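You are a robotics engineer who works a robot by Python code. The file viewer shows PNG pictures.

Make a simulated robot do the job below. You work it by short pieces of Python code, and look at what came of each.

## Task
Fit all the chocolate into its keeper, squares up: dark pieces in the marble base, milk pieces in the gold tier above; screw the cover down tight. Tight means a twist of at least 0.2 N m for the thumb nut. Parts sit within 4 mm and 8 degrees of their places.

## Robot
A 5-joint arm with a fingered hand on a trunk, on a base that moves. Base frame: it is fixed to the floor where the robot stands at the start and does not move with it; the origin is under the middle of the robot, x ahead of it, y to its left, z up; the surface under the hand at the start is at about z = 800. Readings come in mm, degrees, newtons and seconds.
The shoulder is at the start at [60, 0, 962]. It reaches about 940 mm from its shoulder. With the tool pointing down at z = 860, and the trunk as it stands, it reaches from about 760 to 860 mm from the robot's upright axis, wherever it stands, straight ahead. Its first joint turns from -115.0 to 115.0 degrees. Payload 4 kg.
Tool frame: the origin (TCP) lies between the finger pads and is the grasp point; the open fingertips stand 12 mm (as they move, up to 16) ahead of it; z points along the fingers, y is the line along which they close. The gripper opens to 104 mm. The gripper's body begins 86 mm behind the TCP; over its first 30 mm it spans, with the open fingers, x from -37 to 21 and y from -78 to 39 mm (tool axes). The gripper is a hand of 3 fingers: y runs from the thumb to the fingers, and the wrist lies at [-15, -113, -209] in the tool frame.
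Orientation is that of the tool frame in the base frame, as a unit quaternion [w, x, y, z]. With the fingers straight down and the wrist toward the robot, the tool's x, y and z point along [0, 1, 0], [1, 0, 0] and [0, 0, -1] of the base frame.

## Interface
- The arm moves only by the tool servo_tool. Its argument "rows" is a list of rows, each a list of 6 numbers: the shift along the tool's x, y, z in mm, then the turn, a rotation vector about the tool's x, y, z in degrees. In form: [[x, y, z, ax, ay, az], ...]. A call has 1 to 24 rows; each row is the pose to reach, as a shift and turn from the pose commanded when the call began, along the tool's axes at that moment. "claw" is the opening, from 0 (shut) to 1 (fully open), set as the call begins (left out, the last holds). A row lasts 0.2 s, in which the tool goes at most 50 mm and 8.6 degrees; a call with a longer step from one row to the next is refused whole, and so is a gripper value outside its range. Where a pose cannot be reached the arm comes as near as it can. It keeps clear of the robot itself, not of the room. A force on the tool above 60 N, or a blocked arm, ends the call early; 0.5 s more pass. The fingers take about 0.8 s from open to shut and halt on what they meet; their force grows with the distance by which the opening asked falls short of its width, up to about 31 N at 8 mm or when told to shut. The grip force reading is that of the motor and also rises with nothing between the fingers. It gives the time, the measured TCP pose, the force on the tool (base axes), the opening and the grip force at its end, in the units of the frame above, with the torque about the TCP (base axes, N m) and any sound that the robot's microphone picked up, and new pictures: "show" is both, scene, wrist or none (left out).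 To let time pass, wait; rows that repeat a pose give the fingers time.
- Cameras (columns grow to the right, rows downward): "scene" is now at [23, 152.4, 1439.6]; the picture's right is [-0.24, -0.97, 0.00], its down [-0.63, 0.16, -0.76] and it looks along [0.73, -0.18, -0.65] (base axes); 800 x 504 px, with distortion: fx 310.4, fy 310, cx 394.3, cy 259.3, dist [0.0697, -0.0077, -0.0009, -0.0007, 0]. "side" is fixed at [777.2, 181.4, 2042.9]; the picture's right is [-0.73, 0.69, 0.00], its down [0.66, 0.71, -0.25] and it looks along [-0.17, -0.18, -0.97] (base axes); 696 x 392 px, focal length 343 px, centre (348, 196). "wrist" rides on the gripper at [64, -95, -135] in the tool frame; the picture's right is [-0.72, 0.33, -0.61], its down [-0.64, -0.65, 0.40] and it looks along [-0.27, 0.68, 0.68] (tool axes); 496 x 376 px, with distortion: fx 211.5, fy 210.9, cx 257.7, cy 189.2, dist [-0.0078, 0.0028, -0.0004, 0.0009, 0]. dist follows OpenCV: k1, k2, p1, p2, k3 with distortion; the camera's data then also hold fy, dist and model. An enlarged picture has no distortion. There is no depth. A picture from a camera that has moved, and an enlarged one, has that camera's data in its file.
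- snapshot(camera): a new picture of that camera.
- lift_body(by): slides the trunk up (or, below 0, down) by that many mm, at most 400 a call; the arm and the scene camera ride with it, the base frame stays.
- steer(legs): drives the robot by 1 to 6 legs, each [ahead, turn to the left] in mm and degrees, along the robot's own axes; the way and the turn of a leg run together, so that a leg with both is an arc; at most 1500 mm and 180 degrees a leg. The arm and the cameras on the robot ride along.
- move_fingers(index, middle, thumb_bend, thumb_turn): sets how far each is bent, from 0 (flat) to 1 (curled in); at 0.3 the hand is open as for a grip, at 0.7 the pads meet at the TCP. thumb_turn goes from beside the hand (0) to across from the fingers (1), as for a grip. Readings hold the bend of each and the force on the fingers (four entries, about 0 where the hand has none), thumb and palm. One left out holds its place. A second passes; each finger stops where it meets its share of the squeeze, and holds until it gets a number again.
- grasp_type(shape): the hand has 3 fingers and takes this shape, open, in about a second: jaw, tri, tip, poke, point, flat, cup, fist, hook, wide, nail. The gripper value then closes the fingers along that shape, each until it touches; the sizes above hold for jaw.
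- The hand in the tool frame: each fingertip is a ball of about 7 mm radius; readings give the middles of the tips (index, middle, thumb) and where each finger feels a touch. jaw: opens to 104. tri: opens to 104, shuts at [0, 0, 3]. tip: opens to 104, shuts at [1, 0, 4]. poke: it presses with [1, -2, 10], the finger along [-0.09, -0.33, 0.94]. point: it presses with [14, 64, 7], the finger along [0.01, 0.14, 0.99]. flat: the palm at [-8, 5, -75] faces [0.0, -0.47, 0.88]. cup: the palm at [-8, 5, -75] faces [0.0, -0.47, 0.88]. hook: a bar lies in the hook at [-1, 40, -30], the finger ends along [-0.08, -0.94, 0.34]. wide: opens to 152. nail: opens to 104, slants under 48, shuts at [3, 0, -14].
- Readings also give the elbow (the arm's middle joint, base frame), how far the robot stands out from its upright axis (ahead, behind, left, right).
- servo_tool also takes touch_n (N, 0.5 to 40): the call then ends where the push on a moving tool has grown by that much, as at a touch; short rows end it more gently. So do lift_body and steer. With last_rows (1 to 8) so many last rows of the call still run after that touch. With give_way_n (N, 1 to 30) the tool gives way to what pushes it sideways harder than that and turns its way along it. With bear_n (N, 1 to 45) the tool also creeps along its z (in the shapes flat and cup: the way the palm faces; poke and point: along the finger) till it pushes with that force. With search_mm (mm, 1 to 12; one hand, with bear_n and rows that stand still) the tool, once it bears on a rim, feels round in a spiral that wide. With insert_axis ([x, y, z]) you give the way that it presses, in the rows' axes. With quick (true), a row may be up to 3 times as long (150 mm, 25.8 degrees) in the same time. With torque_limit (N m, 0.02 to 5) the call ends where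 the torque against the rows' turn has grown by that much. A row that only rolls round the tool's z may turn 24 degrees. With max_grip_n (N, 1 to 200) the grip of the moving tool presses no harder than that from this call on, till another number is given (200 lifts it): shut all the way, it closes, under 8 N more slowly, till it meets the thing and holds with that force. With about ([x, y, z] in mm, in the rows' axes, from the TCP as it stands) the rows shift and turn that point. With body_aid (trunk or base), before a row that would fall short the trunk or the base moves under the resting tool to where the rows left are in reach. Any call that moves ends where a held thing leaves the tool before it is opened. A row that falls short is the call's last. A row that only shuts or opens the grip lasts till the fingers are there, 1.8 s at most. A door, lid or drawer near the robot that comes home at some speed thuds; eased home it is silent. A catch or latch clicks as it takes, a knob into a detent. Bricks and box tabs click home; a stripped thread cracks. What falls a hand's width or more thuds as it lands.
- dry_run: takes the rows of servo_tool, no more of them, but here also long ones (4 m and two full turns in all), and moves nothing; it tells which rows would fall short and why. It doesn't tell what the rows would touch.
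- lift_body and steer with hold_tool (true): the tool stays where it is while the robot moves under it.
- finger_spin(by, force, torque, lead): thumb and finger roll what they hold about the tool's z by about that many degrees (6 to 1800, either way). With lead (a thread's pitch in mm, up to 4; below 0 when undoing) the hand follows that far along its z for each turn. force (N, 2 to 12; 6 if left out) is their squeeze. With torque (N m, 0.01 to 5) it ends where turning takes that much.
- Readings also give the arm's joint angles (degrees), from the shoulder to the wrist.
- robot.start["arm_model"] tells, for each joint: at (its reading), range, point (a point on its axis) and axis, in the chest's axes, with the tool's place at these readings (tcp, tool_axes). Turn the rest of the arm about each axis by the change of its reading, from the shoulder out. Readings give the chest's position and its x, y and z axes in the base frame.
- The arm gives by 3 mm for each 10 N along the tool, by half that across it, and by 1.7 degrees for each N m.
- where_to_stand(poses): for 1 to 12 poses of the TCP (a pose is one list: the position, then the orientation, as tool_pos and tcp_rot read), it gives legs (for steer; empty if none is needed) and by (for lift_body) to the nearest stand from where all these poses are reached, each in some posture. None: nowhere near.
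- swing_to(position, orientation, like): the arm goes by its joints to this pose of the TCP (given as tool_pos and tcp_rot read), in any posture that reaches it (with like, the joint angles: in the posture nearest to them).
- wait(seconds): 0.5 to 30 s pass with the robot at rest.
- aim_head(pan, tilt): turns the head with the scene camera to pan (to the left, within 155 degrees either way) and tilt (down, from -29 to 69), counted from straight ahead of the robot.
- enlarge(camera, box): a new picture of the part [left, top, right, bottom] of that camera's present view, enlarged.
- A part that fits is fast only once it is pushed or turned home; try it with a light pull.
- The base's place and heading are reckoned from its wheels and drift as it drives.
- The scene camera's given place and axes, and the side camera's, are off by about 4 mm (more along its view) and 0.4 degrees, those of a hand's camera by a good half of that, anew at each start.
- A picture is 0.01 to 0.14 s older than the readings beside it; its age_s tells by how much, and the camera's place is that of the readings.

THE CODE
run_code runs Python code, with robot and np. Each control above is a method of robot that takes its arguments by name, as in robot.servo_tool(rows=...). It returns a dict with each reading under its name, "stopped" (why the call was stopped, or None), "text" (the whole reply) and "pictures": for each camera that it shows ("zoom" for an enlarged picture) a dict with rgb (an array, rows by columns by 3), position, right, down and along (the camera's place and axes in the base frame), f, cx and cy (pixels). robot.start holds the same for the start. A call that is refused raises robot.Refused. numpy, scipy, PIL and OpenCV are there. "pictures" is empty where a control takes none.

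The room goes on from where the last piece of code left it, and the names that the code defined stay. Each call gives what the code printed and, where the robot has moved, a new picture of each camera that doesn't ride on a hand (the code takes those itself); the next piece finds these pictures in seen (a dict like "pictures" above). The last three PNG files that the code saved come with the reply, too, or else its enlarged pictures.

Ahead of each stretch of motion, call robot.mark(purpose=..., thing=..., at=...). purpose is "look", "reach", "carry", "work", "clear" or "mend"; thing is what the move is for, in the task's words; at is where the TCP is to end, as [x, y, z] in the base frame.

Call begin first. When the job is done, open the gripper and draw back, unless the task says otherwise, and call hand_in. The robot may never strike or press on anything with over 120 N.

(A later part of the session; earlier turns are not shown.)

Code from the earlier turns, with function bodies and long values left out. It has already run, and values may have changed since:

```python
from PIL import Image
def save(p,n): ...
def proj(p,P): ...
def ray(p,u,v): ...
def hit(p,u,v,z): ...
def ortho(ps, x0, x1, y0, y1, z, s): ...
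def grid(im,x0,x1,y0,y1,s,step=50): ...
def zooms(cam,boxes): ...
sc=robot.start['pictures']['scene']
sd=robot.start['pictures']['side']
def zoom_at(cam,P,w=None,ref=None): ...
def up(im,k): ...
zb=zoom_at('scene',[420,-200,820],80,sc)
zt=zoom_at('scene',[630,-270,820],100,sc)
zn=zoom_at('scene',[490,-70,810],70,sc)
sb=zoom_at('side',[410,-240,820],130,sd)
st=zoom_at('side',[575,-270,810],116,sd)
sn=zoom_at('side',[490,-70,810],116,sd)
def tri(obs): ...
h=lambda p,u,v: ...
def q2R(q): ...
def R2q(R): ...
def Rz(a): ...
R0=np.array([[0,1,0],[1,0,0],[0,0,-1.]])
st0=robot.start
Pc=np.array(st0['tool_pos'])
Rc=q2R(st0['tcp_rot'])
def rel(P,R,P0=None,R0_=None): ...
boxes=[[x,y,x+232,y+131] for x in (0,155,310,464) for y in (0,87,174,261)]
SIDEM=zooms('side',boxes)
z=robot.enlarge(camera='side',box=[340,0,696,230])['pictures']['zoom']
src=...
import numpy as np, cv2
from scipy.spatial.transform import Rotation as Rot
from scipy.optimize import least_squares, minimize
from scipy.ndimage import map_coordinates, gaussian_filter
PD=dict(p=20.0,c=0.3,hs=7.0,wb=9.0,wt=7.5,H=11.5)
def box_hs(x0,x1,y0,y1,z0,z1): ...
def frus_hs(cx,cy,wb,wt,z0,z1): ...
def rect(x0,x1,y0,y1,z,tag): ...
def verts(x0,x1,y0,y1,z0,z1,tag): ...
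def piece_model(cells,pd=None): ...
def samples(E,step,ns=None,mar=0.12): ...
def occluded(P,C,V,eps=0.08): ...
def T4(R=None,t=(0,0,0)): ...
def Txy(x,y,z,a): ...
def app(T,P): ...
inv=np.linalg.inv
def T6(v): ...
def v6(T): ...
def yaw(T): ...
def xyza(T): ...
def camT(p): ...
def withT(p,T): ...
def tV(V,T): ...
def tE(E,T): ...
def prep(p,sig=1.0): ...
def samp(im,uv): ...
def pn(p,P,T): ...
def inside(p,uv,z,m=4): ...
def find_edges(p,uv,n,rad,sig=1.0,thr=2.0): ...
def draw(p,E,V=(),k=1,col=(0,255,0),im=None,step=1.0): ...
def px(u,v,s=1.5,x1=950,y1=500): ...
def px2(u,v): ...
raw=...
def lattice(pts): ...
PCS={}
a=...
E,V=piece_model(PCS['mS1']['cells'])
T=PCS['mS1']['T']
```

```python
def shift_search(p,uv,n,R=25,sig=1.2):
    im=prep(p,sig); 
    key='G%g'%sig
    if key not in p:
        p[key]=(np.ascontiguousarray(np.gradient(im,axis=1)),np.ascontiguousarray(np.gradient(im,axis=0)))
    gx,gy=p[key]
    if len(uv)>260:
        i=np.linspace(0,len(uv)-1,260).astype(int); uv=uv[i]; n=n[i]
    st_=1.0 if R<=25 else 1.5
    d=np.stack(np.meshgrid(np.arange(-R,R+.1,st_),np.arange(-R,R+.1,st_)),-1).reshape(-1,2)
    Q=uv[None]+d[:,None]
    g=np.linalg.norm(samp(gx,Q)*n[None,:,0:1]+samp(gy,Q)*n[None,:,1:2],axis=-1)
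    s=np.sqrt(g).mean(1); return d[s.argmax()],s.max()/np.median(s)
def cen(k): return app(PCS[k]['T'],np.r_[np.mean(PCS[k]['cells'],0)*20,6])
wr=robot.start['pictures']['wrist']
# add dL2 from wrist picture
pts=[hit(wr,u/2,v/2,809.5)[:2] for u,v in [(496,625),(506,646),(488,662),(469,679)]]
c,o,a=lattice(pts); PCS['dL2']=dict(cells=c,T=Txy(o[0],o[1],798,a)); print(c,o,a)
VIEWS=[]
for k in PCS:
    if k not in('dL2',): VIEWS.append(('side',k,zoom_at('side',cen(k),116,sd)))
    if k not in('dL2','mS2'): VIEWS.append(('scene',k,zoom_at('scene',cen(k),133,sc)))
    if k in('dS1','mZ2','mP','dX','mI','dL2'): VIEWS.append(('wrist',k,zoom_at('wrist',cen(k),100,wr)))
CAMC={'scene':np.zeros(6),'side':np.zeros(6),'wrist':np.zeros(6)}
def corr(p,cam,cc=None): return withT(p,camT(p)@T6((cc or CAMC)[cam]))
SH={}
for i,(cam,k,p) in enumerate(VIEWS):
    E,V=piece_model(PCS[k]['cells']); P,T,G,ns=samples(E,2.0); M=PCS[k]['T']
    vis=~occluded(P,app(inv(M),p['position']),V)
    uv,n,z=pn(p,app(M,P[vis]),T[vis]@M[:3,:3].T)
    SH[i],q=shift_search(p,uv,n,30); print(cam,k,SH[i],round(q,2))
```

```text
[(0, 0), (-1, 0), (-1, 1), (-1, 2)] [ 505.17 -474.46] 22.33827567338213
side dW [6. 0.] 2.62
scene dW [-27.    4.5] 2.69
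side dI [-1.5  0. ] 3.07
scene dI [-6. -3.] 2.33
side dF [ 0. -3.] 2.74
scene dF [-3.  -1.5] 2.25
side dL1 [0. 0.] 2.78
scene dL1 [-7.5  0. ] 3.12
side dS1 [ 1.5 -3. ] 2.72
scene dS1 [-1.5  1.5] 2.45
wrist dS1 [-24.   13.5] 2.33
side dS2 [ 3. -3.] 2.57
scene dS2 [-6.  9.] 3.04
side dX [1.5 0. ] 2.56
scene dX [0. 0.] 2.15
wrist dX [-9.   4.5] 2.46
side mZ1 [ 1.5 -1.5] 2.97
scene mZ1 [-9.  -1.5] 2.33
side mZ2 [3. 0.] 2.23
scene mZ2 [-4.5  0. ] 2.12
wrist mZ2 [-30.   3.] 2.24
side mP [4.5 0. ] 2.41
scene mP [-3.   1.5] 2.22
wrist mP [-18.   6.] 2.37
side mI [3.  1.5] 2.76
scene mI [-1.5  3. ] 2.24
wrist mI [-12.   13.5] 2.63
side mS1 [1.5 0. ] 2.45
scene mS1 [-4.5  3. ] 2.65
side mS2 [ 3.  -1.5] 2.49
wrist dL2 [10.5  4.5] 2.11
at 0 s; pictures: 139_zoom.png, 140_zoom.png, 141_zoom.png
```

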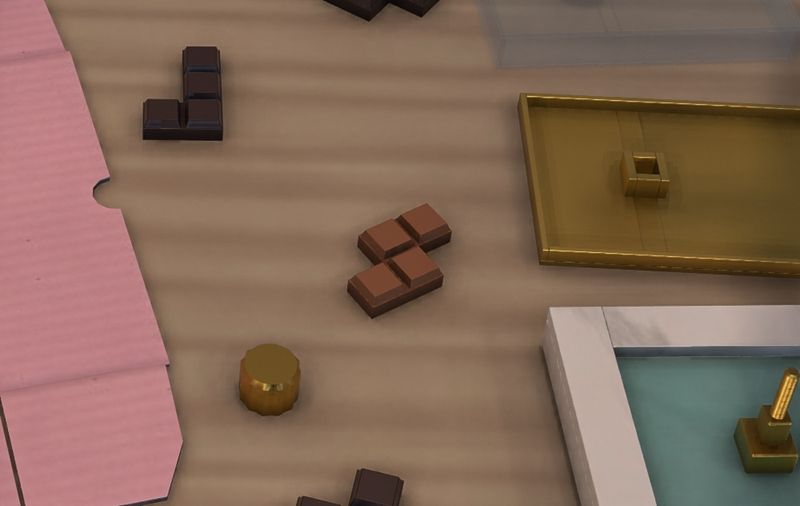

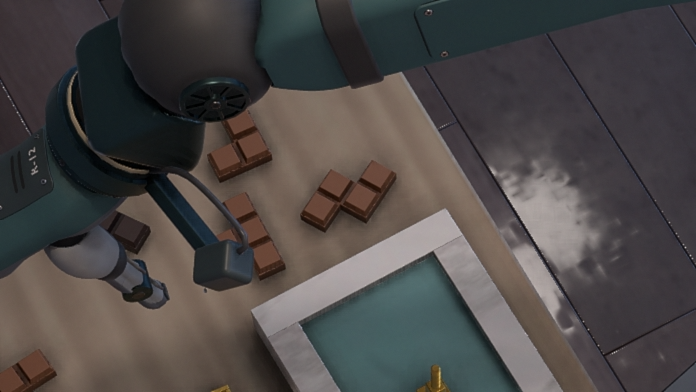

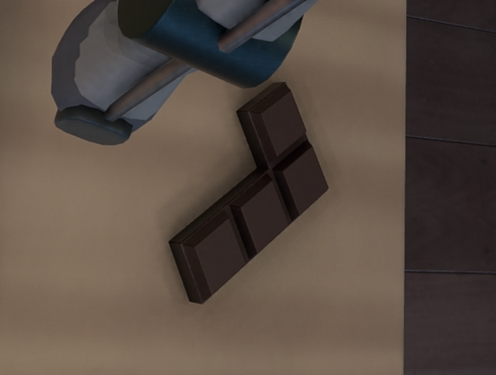

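```python
from scipy.sparse import lil_matrix
DK=['p','c','hs','wb','wt','H']
def lin_model(fn,pd,keys,step):
    E,V=fn(pd); P,T,G,ns=samples(E,step); B=[]
    for k in keys:
        d=dict(pd); d[k]+=0.01; B.append((samples(fn(d)[0],step,ns)[0]-P)/0.01)
    return P,T,G,V,np.array(B)
names=list(PCS); ZT=798.0
def bundle(rad,first=False):
    global ZT
    M=[]
    LM={k:lin_model(lambda d:piece_model(PCS[k]['cells'],d),PD,DK,2.5) for k in names}
    for i,(cam,k,p) in enumerate(VIEWS):
        P,T,G,V,B=LM[k]; W=PCS[k]['T']; pc=corr(p,cam)
        vis=~occluded(P,app(inv(W),pc['position']),V)
        uv,n,z=pn(pc,app(W,P[vis]),T[vis]@W[:3,:3].T)
        if first: uv=uv+SH[i]
        off,g,ok=find_edges(p,uv,n,rad,0.7); ok&=inside(p,uv,z)
        idx=np.where(vis)[0][ok]
        M.append((cam,k,p,P[idx],B[:,idx],(uv+off[:,None]*n)[ok],n[ok],np.sqrt(np.minimum(g[ok],15)/15),G[idx]))
    cams=list(CAMC)
    x0=np.r_[np.zeros(6),ZT,np.concatenate([CAMC[c] for c in cams]),np.concatenate([xyza(PCS[k]['T'])[[0,1,3]] for k in names])]
    sig={'scene':[3,3,5,.3,.3,.3],'side':[3,3,5,.3,.3,.3],'wrist':[2,2,3,.2,.2,.2]}
    def f(x):
        cc={c:x[7+6*j:13+6*j] for j,c in enumerate(cams)}; r=[]
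        for cam,k,p,P,B,q,n,w,G in M:
            j=25+3*names.index(k); W=Txy(x[j],x[j+1],x[6],x[j+2])
            uv,_=proj(corr(p,cam,cc),app(W,P+np.tensordot(x[:6],B,1)))
            e=((uv-q)*n).sum(1)*w; r.append(np.sign(e)*np.sqrt(np.log1p((e/0.6)**2))*0.6)
        r+= [cc[c]/sig[c]*1.5 for c in cams]+[[(x[6]-800)/3*1.5]]
        return np.concatenate(r)
    s=least_squares(f,x0,max_nfev=15,x_scale='jac'); x=s.x
    for j,k in enumerate(DK): PD[k]+=x[j]
    ZT=x[6]
    for j,c in enumerate(cams): CAMC[c]=x[7+6*j:13+6*j]
    for j,k in enumerate(names): PCS[k]['T']=Txy(x[25+3*j],x[26+3*j],ZT,x[27+3*j])
    print(rad,np.sqrt(np.mean(s.fun**2)).round(3),{k:round(v,2) for k,v in PD.items()},round(ZT,2))
bundle(4,True)
for r in (4,3,2,2): bundle(r)
print(CAMC)
def crop(cam,k,p,sz=100,kk=2):
    pc=corr(p,cam); E,V=piece_model(PCS[k]['cells']); T=PCS[k]['T']
    im=draw(pc,tE(E,T),tV(V,T),kk,step=2); uv,_=proj(pc,cen(k)); im=np.pad(im,((sz*kk,sz*kk),(sz*kk,sz*kk),(0,0)))
    u,v=(uv*kk).astype(int); return im[v:v+2*sz*kk,u:u+2*sz*kk]
ims=[crop(*v,85) for v in VIEWS]; ims+= [ims[0]*0]*((-len(ims))%5)
rows=[np.hstack(ims[i:i+5]) for i in range(0,len(ims),5)]
Image.fromarray(np.vstack(rows[:3])).save('a.png'); Image.fromarray(np.vstack(rows[3:])).save('b.png')
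```

```text
4 0.468 {'p': np.float64(20.1), 'c': np.float64(0.49), 'hs': np.float64(7.11), 'wb': np.float64(9.1), 'wt': np.float64(7.57), 'H': np.float64(11.76)} 798.35
4 0.425 {'p': np.float64(20.04), 'c': np.float64(0.46), 'hs': np.float64(7.1), 'wb': np.float64(9.15), 'wt': np.float64(7.53), 'H': np.float64(11.65)} 800.71
3 0.393 {'p': np.float64(20.04), 'c': np.float64(0.46), 'hs': np.float64(7.1), 'wb': np.float64(9.19), 'wt': np.float64(7.52), 'H': np.float64(11.65)} 800.72
2 0.365 {'p': np.float64(20.04), 'c': np.float64(0.46), 'hs': np.float64(7.12), 'wb': np.float64(9.26), 'wt': np.float64(7.52), 'H': np.float64(11.64)} 800.7
2 0.362 {'p': np.float64(20.04), 'c': np.float64(0.46), 'hs': np.float64(7.14), 'wb': np.float64(9.34), 'wt': np.float64(7.51), 'H': np.float64(11.64)} 800.71
{'scene': array([ 2.02,  2.56,  2.35,  0.06, -0.12, -0.13]), 'side': array([ 0.01,  0.4 , -2.11,  0.04,  0.24, -0.11]), 'wrist': array([-0.19, -0.76, -1.09, -0.02,  0.17,  0.18])}
at 0 s; pictures: a.png, b.png
```

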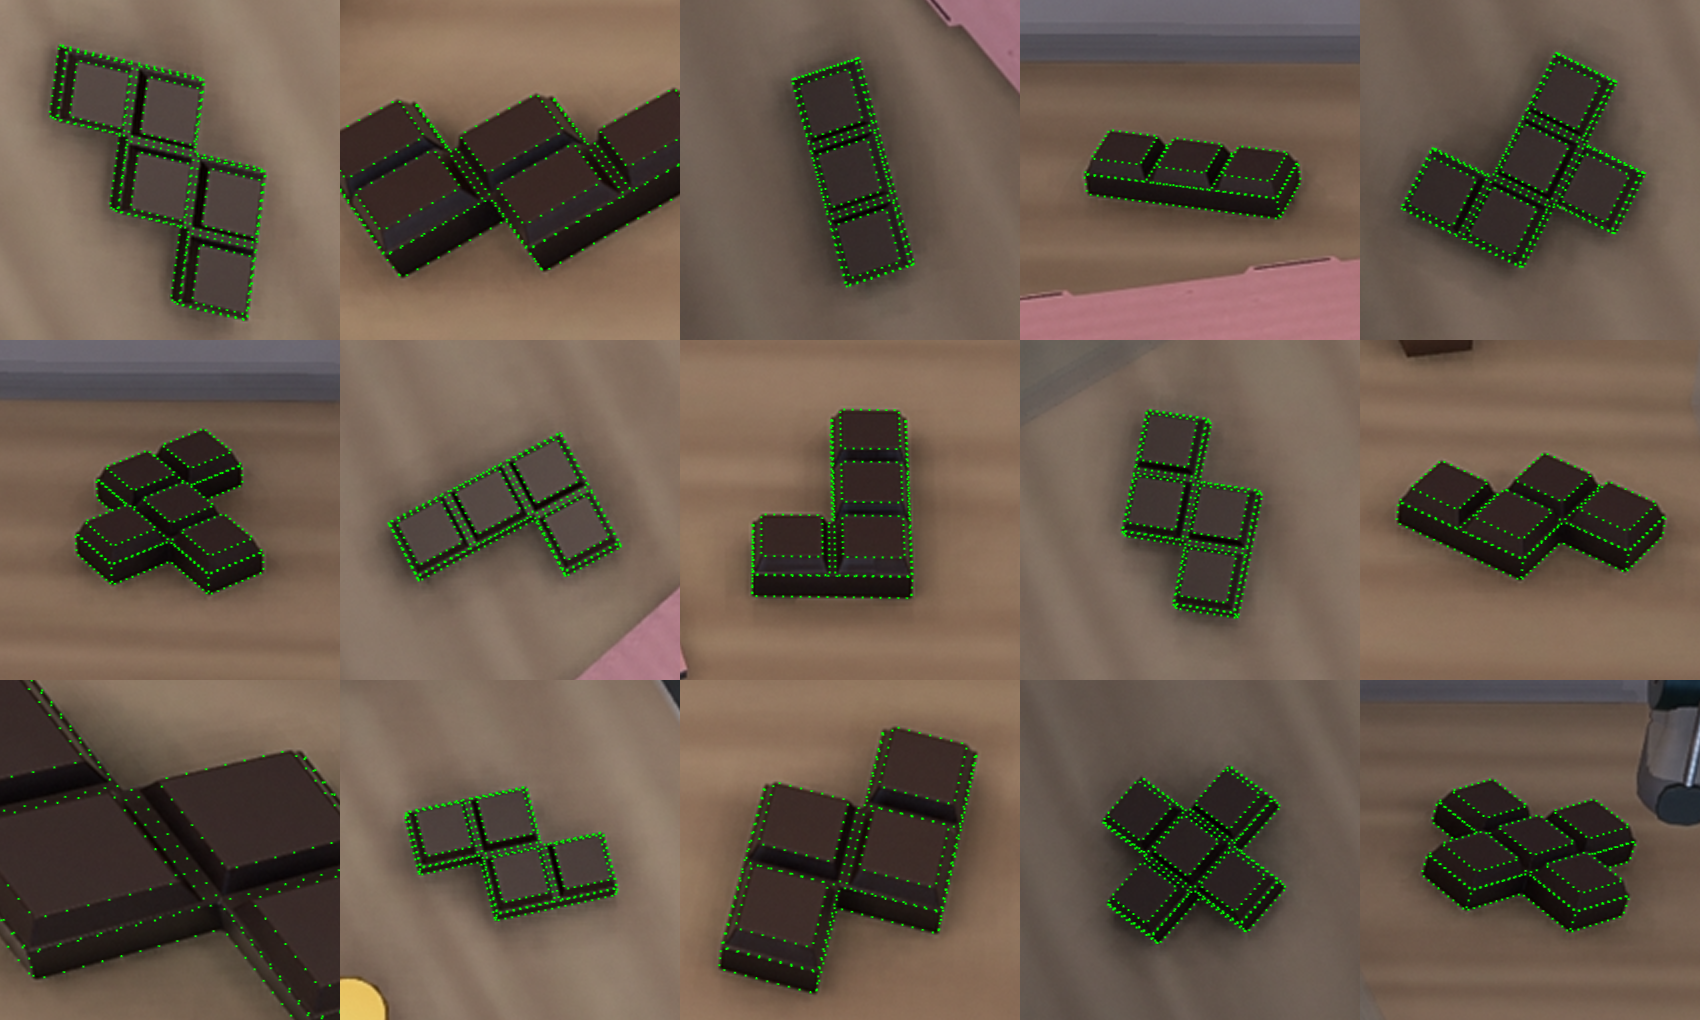

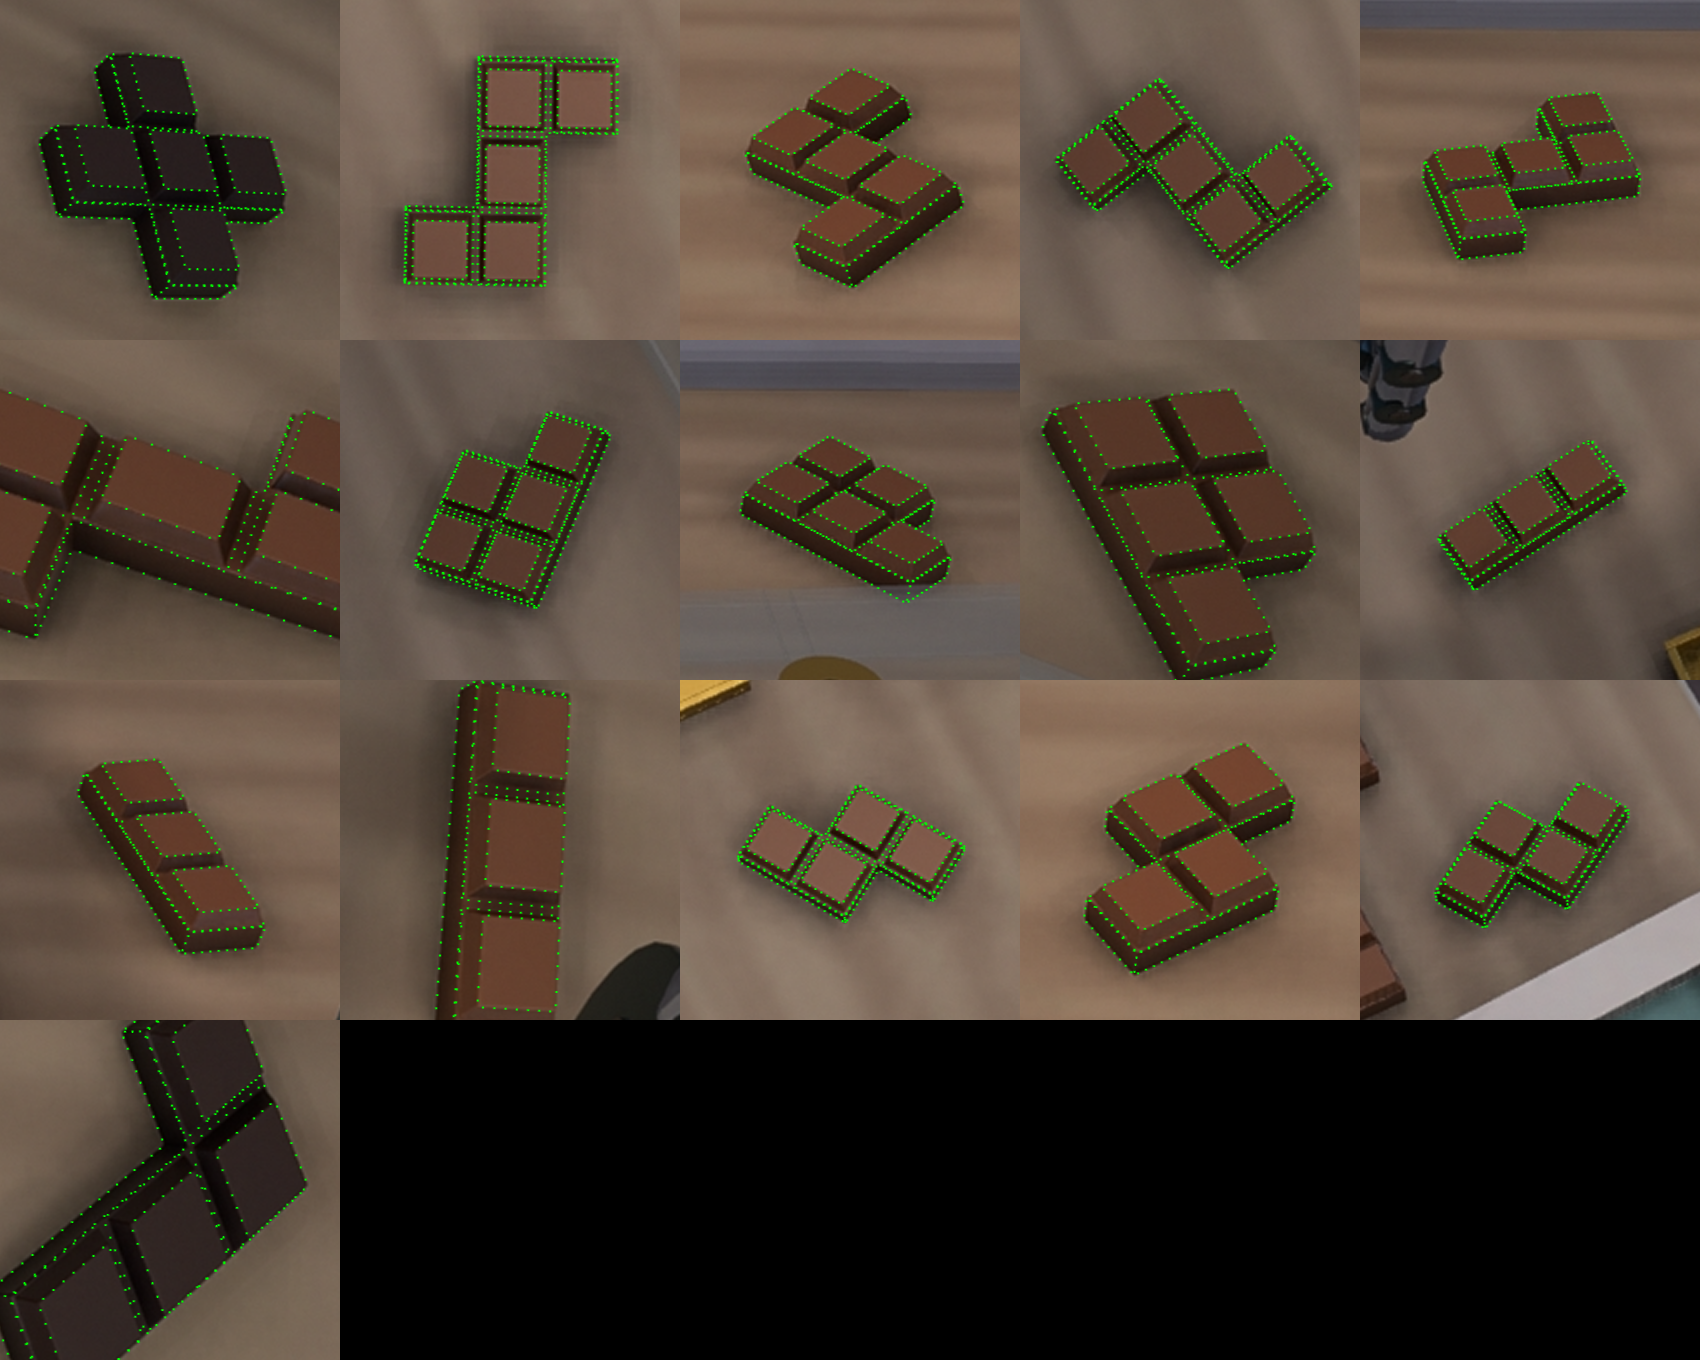

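```python
PD.update(p=20.0,c=0.48,hs=7.1,wb=9.0,wt=7.5,H=11.6)
def circle(r,z,tag,n=24,cx=0,cy=0):
    a=np.arange(n+1)*2*np.pi/n; r2=r*(1+ (np.pi/n)**2/3)
    return [((cx+r2*np.cos(a[i]),cy+r2*np.sin(a[i]),z),(cx+r2*np.cos(a[i+1]),cy+r2*np.sin(a[i+1]),z),tag) for i in range(n)]
def cyl_hs(r,z0,z1,n=24,cx=0,cy=0):
    a=(np.arange(n)+.5)*2*np.pi/n; N=np.stack([np.cos(a),np.sin(a),0*a],1)
    return np.vstack([N,[[0,0,1],[0,0,-1]]]),np.r_[r*0.995+N[:,0]*cx+N[:,1]*cy,z1,-z0]
# frames: origin at the post axis, z=0 on the table; x into the table, y to the left; the grid's middle is at y=-20
BD=dict(ix=50.5,iy=70.5,ox=73.,oy=93.,zr=23.,zf=17.,b=9.5,zb=28.5,s=5.,zs=41.,px=0.,py=0.)
def base_model(d=None):
    d=d or BD; ix,iy,ox,oy,zr,zf,b,zb_,s,zs=[d[k] for k in ('ix','iy','ox','oy','zr','zf','b','zb','s','zs')]
    c=-20; X,Y=d['px'],d['py']
    E=rect(-ix,ix,c-iy,c+iy,zr,'in')+rect(-ix,ix,c-iy,c+iy,zf,'infl')+rect(-ox,ox,c-oy,c+oy,zr,'out')+rect(-ox,ox,c-oy,c+oy,0,'outb')+verts(-ox,ox,c-oy,c+oy,0,zr,'outv')
    E+=rect(X-b,X+b,Y-b,Y+b,zb_,'blk')+rect(X-b,X+b,Y-b,Y+b,zf,'blk')+verts(X-b,X+b,Y-b,Y+b,zf,zb_,'blk')+rect(X-s,X+s,Y-s,Y+s,zs,'sq')+verts(X-s,X+s,Y-s,Y+s,zb_,zs,'sq')
    V=[box_hs(-ox,ox,c-oy,c+oy,0,zf),box_hs(ix,ox,c-oy,c+oy,0,zr),box_hs(-ox,-ix,c-oy,c+oy,0,zr),box_hs(-ox,ox,c+iy,c+oy,0,zr),box_hs(-ox,ox,c-oy,c-iy,0,zr),
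       box_hs(X-b,X+b,Y-b,Y+b,0,zb_),box_hs(X-s,X+s,Y-s,Y+s,0,zs),cyl_hs(3,0,68,8)]
    return E,V
TD=dict(ix=50.5,iy=70.5,ox=53.5,oy=73.5,zr=10.5,zf=2.5,b=9.5,zb=14.,s=5.5,px=0.,py=0.)
def tier_model(d=None):
    d=d or TD; ix,iy,ox,oy,zr,zf,b,zb_,s=[d[k] for k in ('ix','iy','ox','oy','zr','zf','b','zb','s')]
    c=-20; X,Y=d['px'],d['py']
    E=rect(-ix,ix,c-iy,c+iy,zr,'in')+rect(-ix,ix,c-iy,c+iy,zf,'infl')+rect(-ox,ox,c-oy,c+oy,zr,'out')+rect(-ox,ox,c-oy,c+oy,0,'outb')+verts(-ox,ox,c-oy,c+oy,0,zr,'outv')
    E+=rect(X-b,X+b,Y-b,Y+b,zb_,'blk')+rect(X-b,X+b,Y-b,Y+b,zf,'blk')+verts(X-b,X+b,Y-b,Y+b,zf,zb_,'blk')+rect(X-s,X+s,Y-s,Y+s,zb_,'sq')
    V=[box_hs(-ox,ox,c-oy,c+oy,0,zf),box_hs(ix,ox,c-oy,c+oy,0,zr),box_hs(-ox,-ix,c-oy,c+oy,0,zr),box_hs(-ox,ox,c+iy,c+oy,0,zr),box_hs(-ox,ox,c-oy,c-iy,0,zr),box_hs(X-b,X+b,Y-b,Y+b,0,zb_)]
    return E,V
def fit_dims(fn,D,keys,W,pics,rads,dof=(0,1,5),step=2.0,shift=0,mask=None):
    for it,rad in enumerate(rads):
        P,T,G,V,B=lin_model(fn,D,keys,step); M=[]
        for p in pics:
            vis=~occluded(P,app(inv(W),p['position']),V)
            uv,n,z=pn(p,app(W,P[vis]),T[vis]@W[:3,:3].T)
            ins=inside(p,uv,z)
            if it==0 and shift: uv=uv+shift_search(p,uv[ins],n[ins],shift)[0]
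            off,g,ok=find_edges(p,uv,n,rad,0.7); ok&=inside(p,uv,z); idx=np.where(vis)[0][ok]
            M.append((p,P[idx],B[:,idx],(uv+off[:,None]*n)[ok],n[ok],np.sqrt(np.minimum(g[ok],15)/15)))
        nk=len(keys)
        def pose(x):
            v=np.zeros(6); v[list(dof)]=x[nk:]; return W@T6(v)
        def f(x):
            r=[]
            for p,P_,B_,q,n,w in M:
                uv,_=proj(p,app(pose(x),P_+np.tensordot(x[:nk],B_,1))); r.append(((uv-q)*n).sum(1)*w)
            return np.concatenate(r+[x[:nk]*0.05])
        s=least_squares(f,np.zeros(nk+len(dof)),loss='cauchy',f_scale=0.6*max(1,rad/3))
        for j,k in enumerate(keys): D[k]+=float(s.x[j])
        W=pose(s.x)
    print({k:round(v,2) for k,v in D.items()},xyza(W),np.median(np.abs(s.fun)).round(2)); return W
zb6=zoom_at('scene',[420,-200,820],133,sc); zt6=zoom_at('scene',[590,-270,810],133,sc)
pb=[corr(zb6,'scene'),corr(sb,'side')]
pt=[corr(zt6,'scene'),corr(st,'side'),corr(zoom_at('wrist',[590,-270,810],200,wr),'wrist')]
Xb=tri([h(corr(zb,'scene'),1062,278),h(corr(sb,'side'),735,380)])[0]; print(Xb)
WB=fit_dims(base_model,BD,list(BD),Txy(Xb[0],Xb[1],ZT,-12.7),pb,[8,6,4,3,2,2],shift=15)
Xt=hit(corr(st,'side'),718/2,438/2,ZT+14); print(Xt)
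WT=fit_dims(tier_model,TD,list(TD),Txy(Xt[0],Xt[1],ZT,-17.8),pt,[5,4,3,2,2],shift=15)
E,V=base_model(); Image.fromarray(draw(pb[0],tE(E,WB),tV(V,WB),2,step=2)).save('a.png')
E,V=tier_model(); Image.fromarray(draw(pt[0],tE(E,WT),tV(V,WT),2,step=2)).save('b.png'); Image.fromarray(draw(pt[1],tE(E,WT),tV(V,WT),2,step=2)).save('c.png')
```

```text
[ 409.74 -215.25  871.03]
{'ix': 50.46, 'iy': 70.49, 'ox': 73.05, 'oy': 93.07, 'zr': 25.53, 'zf': 19.08, 'b': 9.31, 'zb': 29.69, 's': 4.73, 'zs': 43.9, 'px': 0.06, 'py': 0.08} [ 409.44 -215.8   800.71  -13.07] 0.14
[ 575.97 -247.77  814.71]
{'ix': 50.69, 'iy': 70.56, 'ox': 53.37, 'oy': 73.35, 'zr': 9.29, 'zf': 2.74, 'b': 9.33, 'zb': 14.32, 's': 5.48, 'px': -0.03, 'py': -0.02} [ 576.16 -247.44  800.71  -17.71] 0.19
at 0 s; pictures: a.png, b.png, c.png
```

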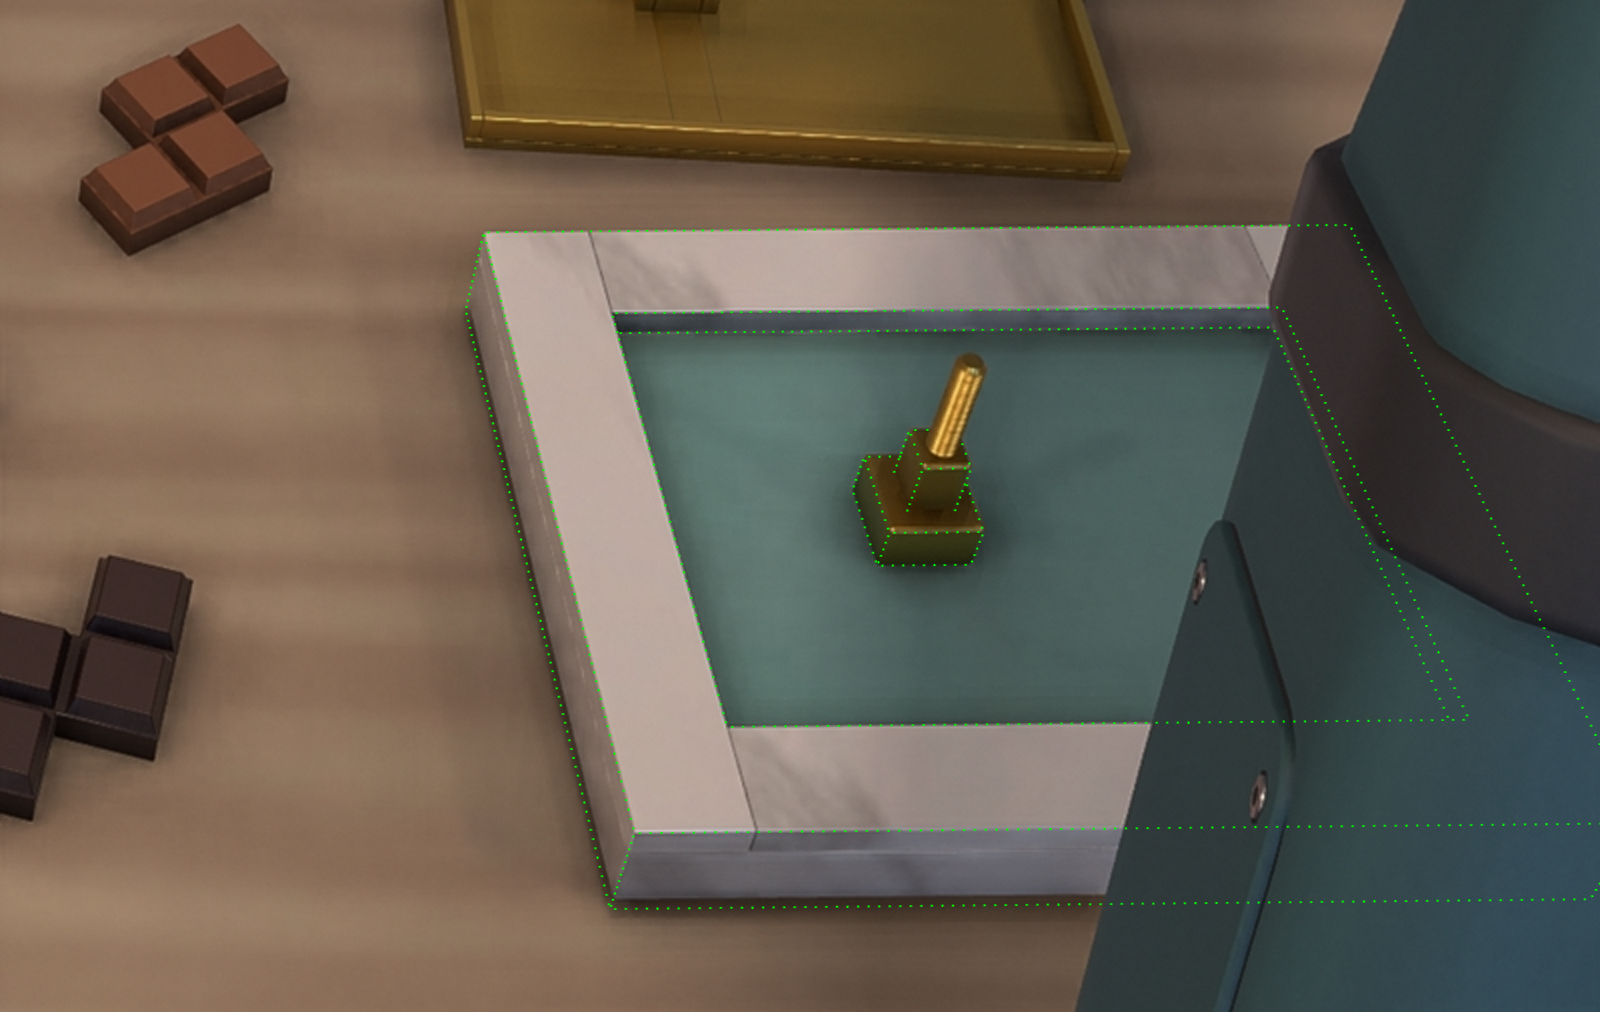

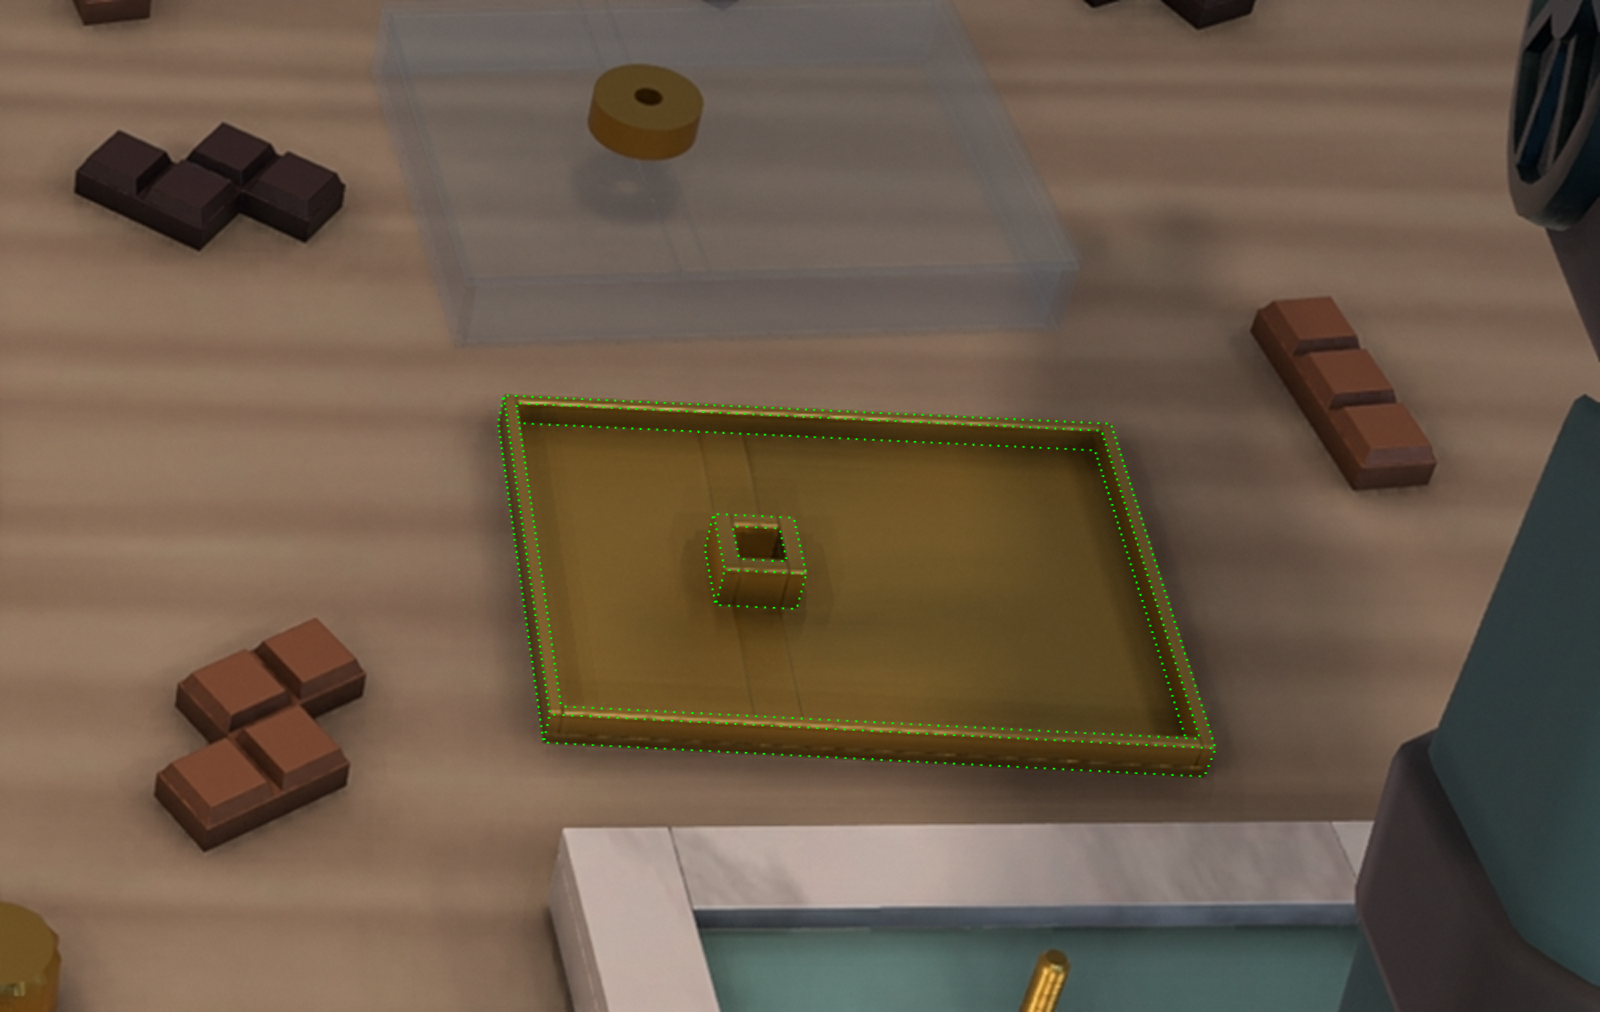

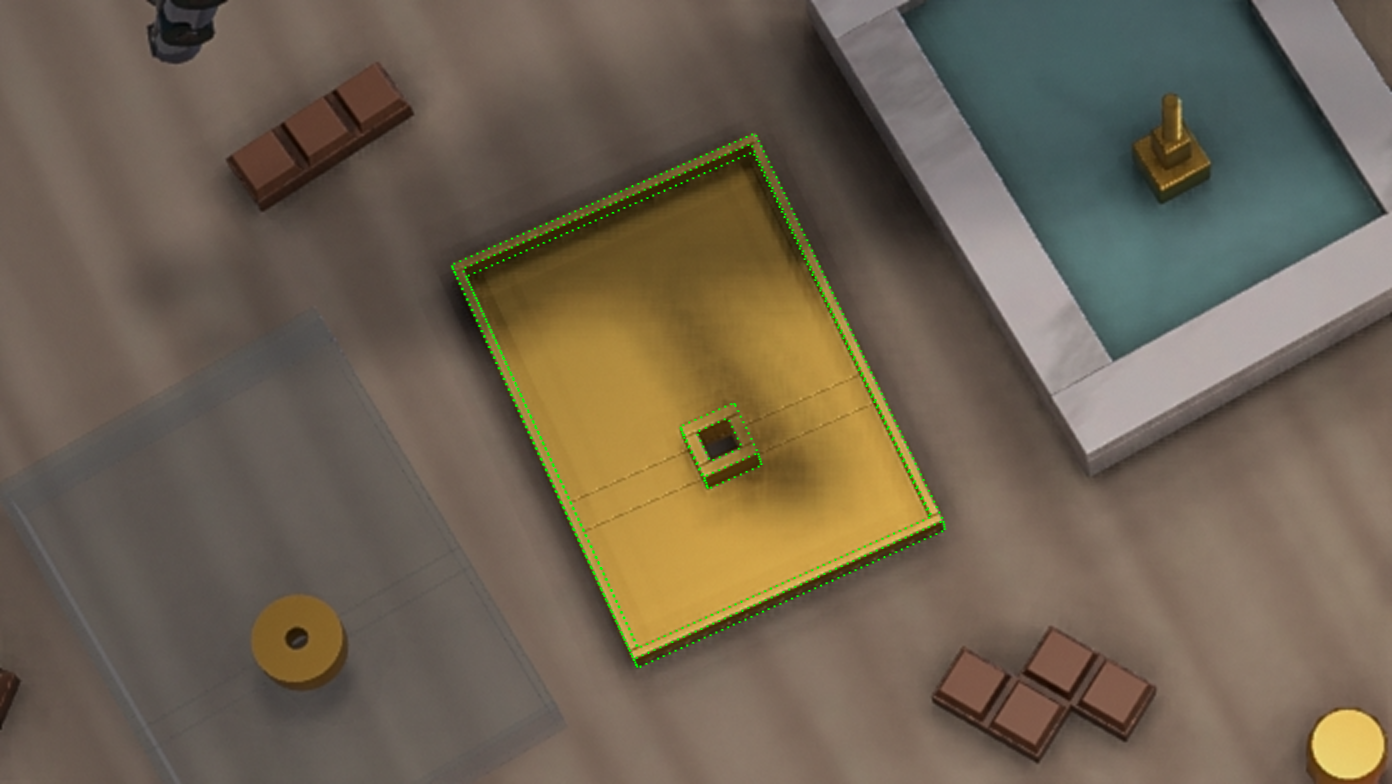

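```python
GRID=[(i,j) for i in range(-2,3) for j in range(-4,3) if (i,j)!=(0,0)]
def rotc(c,k):
    for _ in range(k%4): c=(-c[1],c[0])
    return c
def placements(cells):
    out={}
    for k in range(4):
        rc=[rotc(c,k) for c in cells]
        for (a,b) in [(i,j) for i in range(-6,7) for j in range(-8,7)]:
            s=frozenset((x+a,y+b) for x,y in rc)
            if s<=set(GRID): out.setdefault(s,[]).append((k,a,b))
    return out
def tilings(keys):
    PL={k:placements(PCS[k]['cells']) for k in keys}; sols=[]
    by={k:{} for k in keys}
    order=sorted(GRID,key=lambda c:(c[1],c[0]))
    for k in keys:
        for s in PL[k]: by[k].setdefault(min(s,key=lambda c:(c[1],c[0])),[]).append(s)
    def rec(free,left,cur):
        if not left: sols.append(dict(cur)); return
        c=next(x for x in order if x in free)
        for k in left:
            for s in by[k].get(c,[]):
                if s<=free: rec(free-s,[x for x in left if x!=k],cur+[(k,s)])
    rec(frozenset(GRID),keys,[]); return sols,PL
def show(sol):
    m={c:k for k,s in sol.items() for c in s}
    return '\n'.join(' '.join('%-3s'%m.get((i,j),'.##')[1:] for j in range(2,-5,-1)) for i in range(2,-3,-1))
DKS=[k for k in PCS if k[0]=='d']
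DS,DPL=tilings(DKS); print(len(DS))
for s in DS[:12]: print(show(s)); print()
for k in PCS: print(k,PCS[k]['cells'],cen(k),round(yaw(PCS[k]['T']),1))
a=ortho([corr(zoom_at('side',[390,-430,810],116,sd),'side')],320,470,-510,-340,ZT+11.6,5); Image.fromarray(grid(a,320,470,-510,-340,5,20)).save('a.png')
```

```text
1
L1  L1  S1  S1  X   L2  L2 
L1  S1  S1  X   X   X   L2 
L1  S2  ##  W   X   F   L2 
S2  S2  W   W   F   F   F  
S2  W   W   I   I   I   F  

dW [(0, 0), (-1, 0), (-1, -1), (-2, -1), (-2, -2)] [649.09 582.03 806.71] 34.4
dI [(0, 0), (0, -1), (0, -2)] [951.12 127.52 806.71] -25.8
dF [(0, 0), (0, 1), (-1, 1), (-1, 2), (-2, 1)] [912.96 -18.98 806.71] 21.7
dL1 [(0, 0), (-1, 0), (-2, 0), (-2, 1)] [682.1  -55.01 806.71] -14.8
dS1 [(0, 0), (-1, 0), (-1, -1), (-2, -1)] [ 742.72 -172.86  806.71] 38.1
dS2 [(0, 0), (-1, 0), (-1, 1), (-2, 1)] [423.83 -43.58 806.71] -30.6
dX [(0, 0), (1, 0), (-1, 0), (0, 1), (0, -1)] [ 778.75 -471.89  806.71] 10.0
mZ1 [(0, 0), (-1, 0), (-1, -1), (-1, -2), (-2, -2)] [864.87 335.4  806.71] -44.3
mZ2 [(0, 0), (-1, 0), (-1, 1), (-1, 2), (-2, 2)] [ 851.7  -196.62  806.71] -3.1
mP [(0, 0), (0, 1), (-1, 0), (-1, 1), (-2, 1)] [ 825.6  -342.04  806.71] 28.2
mI [(0, 0), (-1, 0), (-2, 0)] [ 599.73 -418.11  806.71] -7.4
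mS1 [(0, 0), (0, 1), (-1, 1), (-1, 2)] [ 556.11 -117.74  806.71] 16.1
mS2 [(0, 0), (-1, 0), (-1, 1), (-2, 1)] [ 346.1  -368.75  806.71] 16.1
dL2 [(0, 0), (-1, 0), (-1, 1), (-1, 2)] [ 484.02 -468.63  806.71] 19.8
at 0 s; pictures: a.png
```

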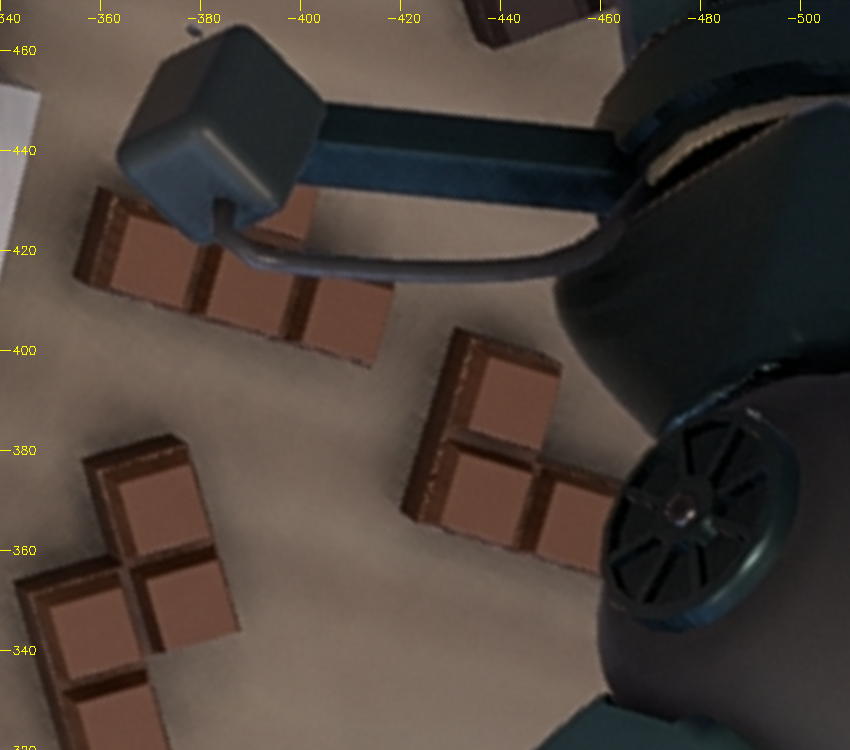

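```python
c,o,a=lattice([(418,-371),(413,-390),(408.5,-409.5),(432.5,-395)]); PCS['mT']=dict(cells=c,T=Txy(o[0],o[1],ZT,a)); print(c,o,a)
for nm,last in (('L',(361,-476.5)),('S',(346,-452))):
    c,o,a=lattice([(390,-442.5),(370.5,-437.5),(365.5,-457),last]); PCS['mL']=dict(cells=c,T=Txy(o[0],o[1],ZT,a))
    MKS=[k for k in PCS if k[0]=='m']; MS,MPL=tilings(MKS); print(nm,c,a,len(MS))
    for s in MS[:8]: print(show(s)); print()
AM=robot.start['arm_model']
def fk(q):
    T=np.eye(4)
    for j in (0,1,3,5,6):
        R=Rot.from_rotvec(np.array(AM['axis'][j])/np.linalg.norm(AM['axis'][j])*(q[j]-AM['at'][j]),degrees=True).as_matrix(); p=np.array(AM['point'][j])
        T=T@T4(R,p-R@p)
    return T@T4(np.array(AM['tool_axes']).T,AM['tcp'])
Tt=fk(AM['at']); print(app(inv(Tt),np.array(AM['point'][5])), Tt[:3,:3].T@np.array(AM['axis'][6]))
print(np.linalg.norm(np.subtract(AM['point'][3],AM['point'][1])),np.linalg.norm(np.subtract(AM['point'][5],AM['point'][3])))
print(fk([0,0,0,0,0,0,0]))
```

```text
[(0, 0), (0, -1), (0, -2), (1, -1)] [ 418.   -370.76] -14.040062349851896
L [(0, 0), (-1, 0), (-1, -1), (-1, -2)] -13.919295926230976 1
T   S2  S2  P   P   P   I  
T   T   S2  S2  P   P   I  
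T   Z1  ##  Z2  Z2  S1  I  
L   Z1  Z1  Z1  Z2  S1  S1 
L   L   L   Z1  Z2  Z2  S1 

S [(0, 0), (-1, 0), (-1, -1), (-2, -1)] -14.381394591090608 0
[ -15.12 -113.44 -209.16] [-0.   0.6  0.8]
341.39275036239417 356.602215360477
[[ -0.    -0.8    0.6   95.17]
 [  1.     0.     0.    15.1 ]
 [ -0.     0.6    0.8  929.42]
 [  0.     0.     0.     1.  ]]
at 0 s; pictures: none, as the robot has not moved
```

```python
c,o,a=lattice([(390,-442.5),(370.5,-437.5),(365.5,-457),(361,-476.5)]); PCS['mL']=dict(cells=c,T=Txy(o[0],o[1],ZT,a))
MS,MPL=tilings(MKS)
wrap=lambda a:(a+180)%360-180
# table edges
sdm=[corr(p,'side') for p in SIDEM]
def pxo(u,v): return np.array([1200-v/0.6,1100-u/0.6])
e1,e2,e3,e4=pxo(165,373),pxo(910,562),pxo(1040,219),pxo(450,68)
NA=np.degrees(np.arctan2(*(e1-e2)[::-1]))-90; print('normal',NA)
TW=Txy(0,0,0,NA)
def uvt(P): return app(inv(TW),np.r_[P[:2],0])[:2]
print([uvt(e) for e in (e1,e2,e3,e4)], 'post',uvt(WB[:3,3]),'tier',uvt(WT[:3,3]))
def sym(keys,sol):
    # identical shapes may swap places
    PL={**DPL,**MPL}
    for k in keys:
        opts=[(kk,o) for kk in keys for o in PL[k].get(sol[kk],[])]
        print(k,'uv',uvt(cen(k)).round(0),'yaw rel',round(wrap(yaw(PCS[k]['T'])-NA),1),[(kk,o,round(wrap(yaw(WB)+90*o[0]-yaw(PCS[k]['T'])),1)) for kk,o in opts])
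sym(DKS,DS[0]); sym(MKS,MS[0])
print(show(DS[0])); print(show(MS[0]))
```

```text
normal -14.235123569981596
[array([357.71, 941.88]), array([ 357.71, -339.12]), array([ 965.1 , -408.56]), array([967.23, 606.47])] post [ 449.93 -108.49] tier [619.31 -98.16]
dW uv [486. 724.] yaw rel 48.7 [('dW', (1, -2, 1), 42.5)]
dI uv [891. 357.] yaw rel -11.5 [('dI', (0, -2, -1), 12.7), ('dI', (2, -2, -3), -167.3)]
dF uv [890. 206.] yaw rel 35.9 [('dF', (3, -2, -4), -124.8)]
dL1 uv [675. 114.] yaw rel -0.5 [('dL1', (2, 0, 2), -178.3)]
dS1 uv [762.  15.] yaw rel 52.4 [('dS1', (1, 1, 1), 38.8), ('dS1', (3, 2, -1), -141.2)]
dS2 uv [422.  62.] yaw rel -16.4 [('dS2', (0, 0, 1), 17.5), ('dS2', (2, -2, 2), -162.5)]
dX uv [ 871. -266.] yaw rel 24.3 [('dX', (0, 1, -2), -23.1), ('dX', (1, 1, -2), 66.9), ('dX', (2, 1, -2), 156.9), ('dX', (3, 1, -2), -113.1)]
dL2 uv [ 584. -335.] yaw rel 34.1 [('dL2', (1, 2, -3), 57.1)]
mZ1 uv [756. 538.] yaw rel -30.0 [('mZ1', (0, 0, 1), 31.2), ('mZ1', (2, -2, -1), -148.8)]
mZ2 uv [874.  19.] yaw rel 11.1 [('mZ2', (1, 0, -1), 80.0), ('mZ2', (3, -2, -3), -100.0)]
mP uv [ 884. -129.] yaw rel 42.5 [('mP', (3, 1, -3), -131.3)]
mI uv [ 684. -258.] yaw rel 6.9 [('mI', (0, 2, -4), -5.7), ('mI', (2, 0, -4), 174.3)]
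mS1 uv [568.  23.] yaw rel 30.3 [('mS1', (1, 0, -3), 60.8), ('mS1', (3, -2, -4), -119.2)]
mS2 uv [ 426. -272.] yaw rel 30.3 [('mS2', (1, 2, 1), 60.8), ('mS2', (3, 1, -1), -119.2)]
mT uv [ 501. -277.] yaw rel 0.2 [('mT', (3, 2, 2), -89.0)]
mL uv [ 472. -348.] yaw rel 0.3 [('mL', (0, -1, 2), 0.9)]
L1  L1  S1  S1  X   L2  L2 
L1  S1  S1  X   X   X   L2 
L1  S2  ##  W   X   F   L2 
S2  S2  W   W   F   F   F  
S2  W   W   I   I   I   F  
T   S2  S2  P   P   P   I  
T   T   S2  S2  P   P   I  
T   Z1  ##  Z2  Z2  S1  I  
L   Z1  Z1  Z1  Z2  S1  S1 
L   L   L   Z1  Z2  Z2  S1
at 0 s; pictures: none, as the robot has not moved
```

```python
scc=corr(sc,'scene')
print('left leg foot',uvt(hit(scc,158,478,0)),uvt(hit(scc,163,465,0)),uvt(hit(scc,146,478,0)),'left corner',uvt(hit(scc,0,376,ZT)),uvt(hit(scc,660,376,ZT)))
LOG=[]
def keep(r):
    global S
    S=r; LOG.append({k:v for k,v in r.items() if k!='pictures'}); return r
robot.mark(purpose='reach',thing='dark chocolate piece',at=[424,-44,850])
r=keep(robot.grasp_type(shape='tip')); print(r['text'])
robot.mark(purpose='look',thing='floor beside the table',at=list(map(float,r['tool_pos'])))
r=keep(robot.aim_head(pan=-75,tilt=48)); print(r['tool_pos'],r['tcp_rot'],r['joint angles'])
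w=robot.snapshot(camera='wrist')['pictures']['wrist']; Image.fromarray(up(w['rgb'],2)).save('a.png')
z=zoom_at('side',[590,-340,1050],116,sd); Image.fromarray(up(z['rgb'],2)).save('b.png')
```

```text
left leg foot [ 376.13 1044.34] [ 417.2  1050.88] [ 377.5  1088.17] left corner [345.34 963.41] [ 348.78 -406.64]
time_s: 0.9
tool_pos: [585.3, -337.2, 1017.8]
tcp_rot: [-0.002, 0.884, 0.467, 0.002]
force: [0.0, -0.3, -0.3]
torque: [-0.03, -0.03, -0.01]
width: 103.2
finger_force: 0.1
shape: tip
bend: [0.31, 0.9, 0.3, 0.97]
finger forces: [0.1, 0.0, 0.0, 0.0, 0.0, 0.0]
fingertips: [[0.1, 58.4, 3.0], [-9.4, -3.2, -43.4], [0.1, -58.8, 1.8]]
joint angles: [34.0, 20.7, 0.0, 81.3, 0.0, 40.9, 0.3]
elbow: [186.5, -87.4, 1262.5]
trunk travel left (down, up): [-475.0, 515.0]
robot x, y, heading: [-2.6, 2.1, -0.3]
stands out: [644.0, 286.0, 326.0, 379.0]
chest position: [0.1, 0.5, 961.5]
chest axes: [[1.0, 0.0, 0.0], [0.0, 1.0, 0.0], [0.0, 0.0, 1.0]]
head pan, tilt: [-13.9, 40.8]
[585.3, -337.2, 1017.8] [-0.002, 0.884, 0.468, 0.002] [34.0, 20.8, 0.0, 81.3, 0.0, 40.9, 0.3]
at 3 s; pictures: scene, side, a.png, b.png
```

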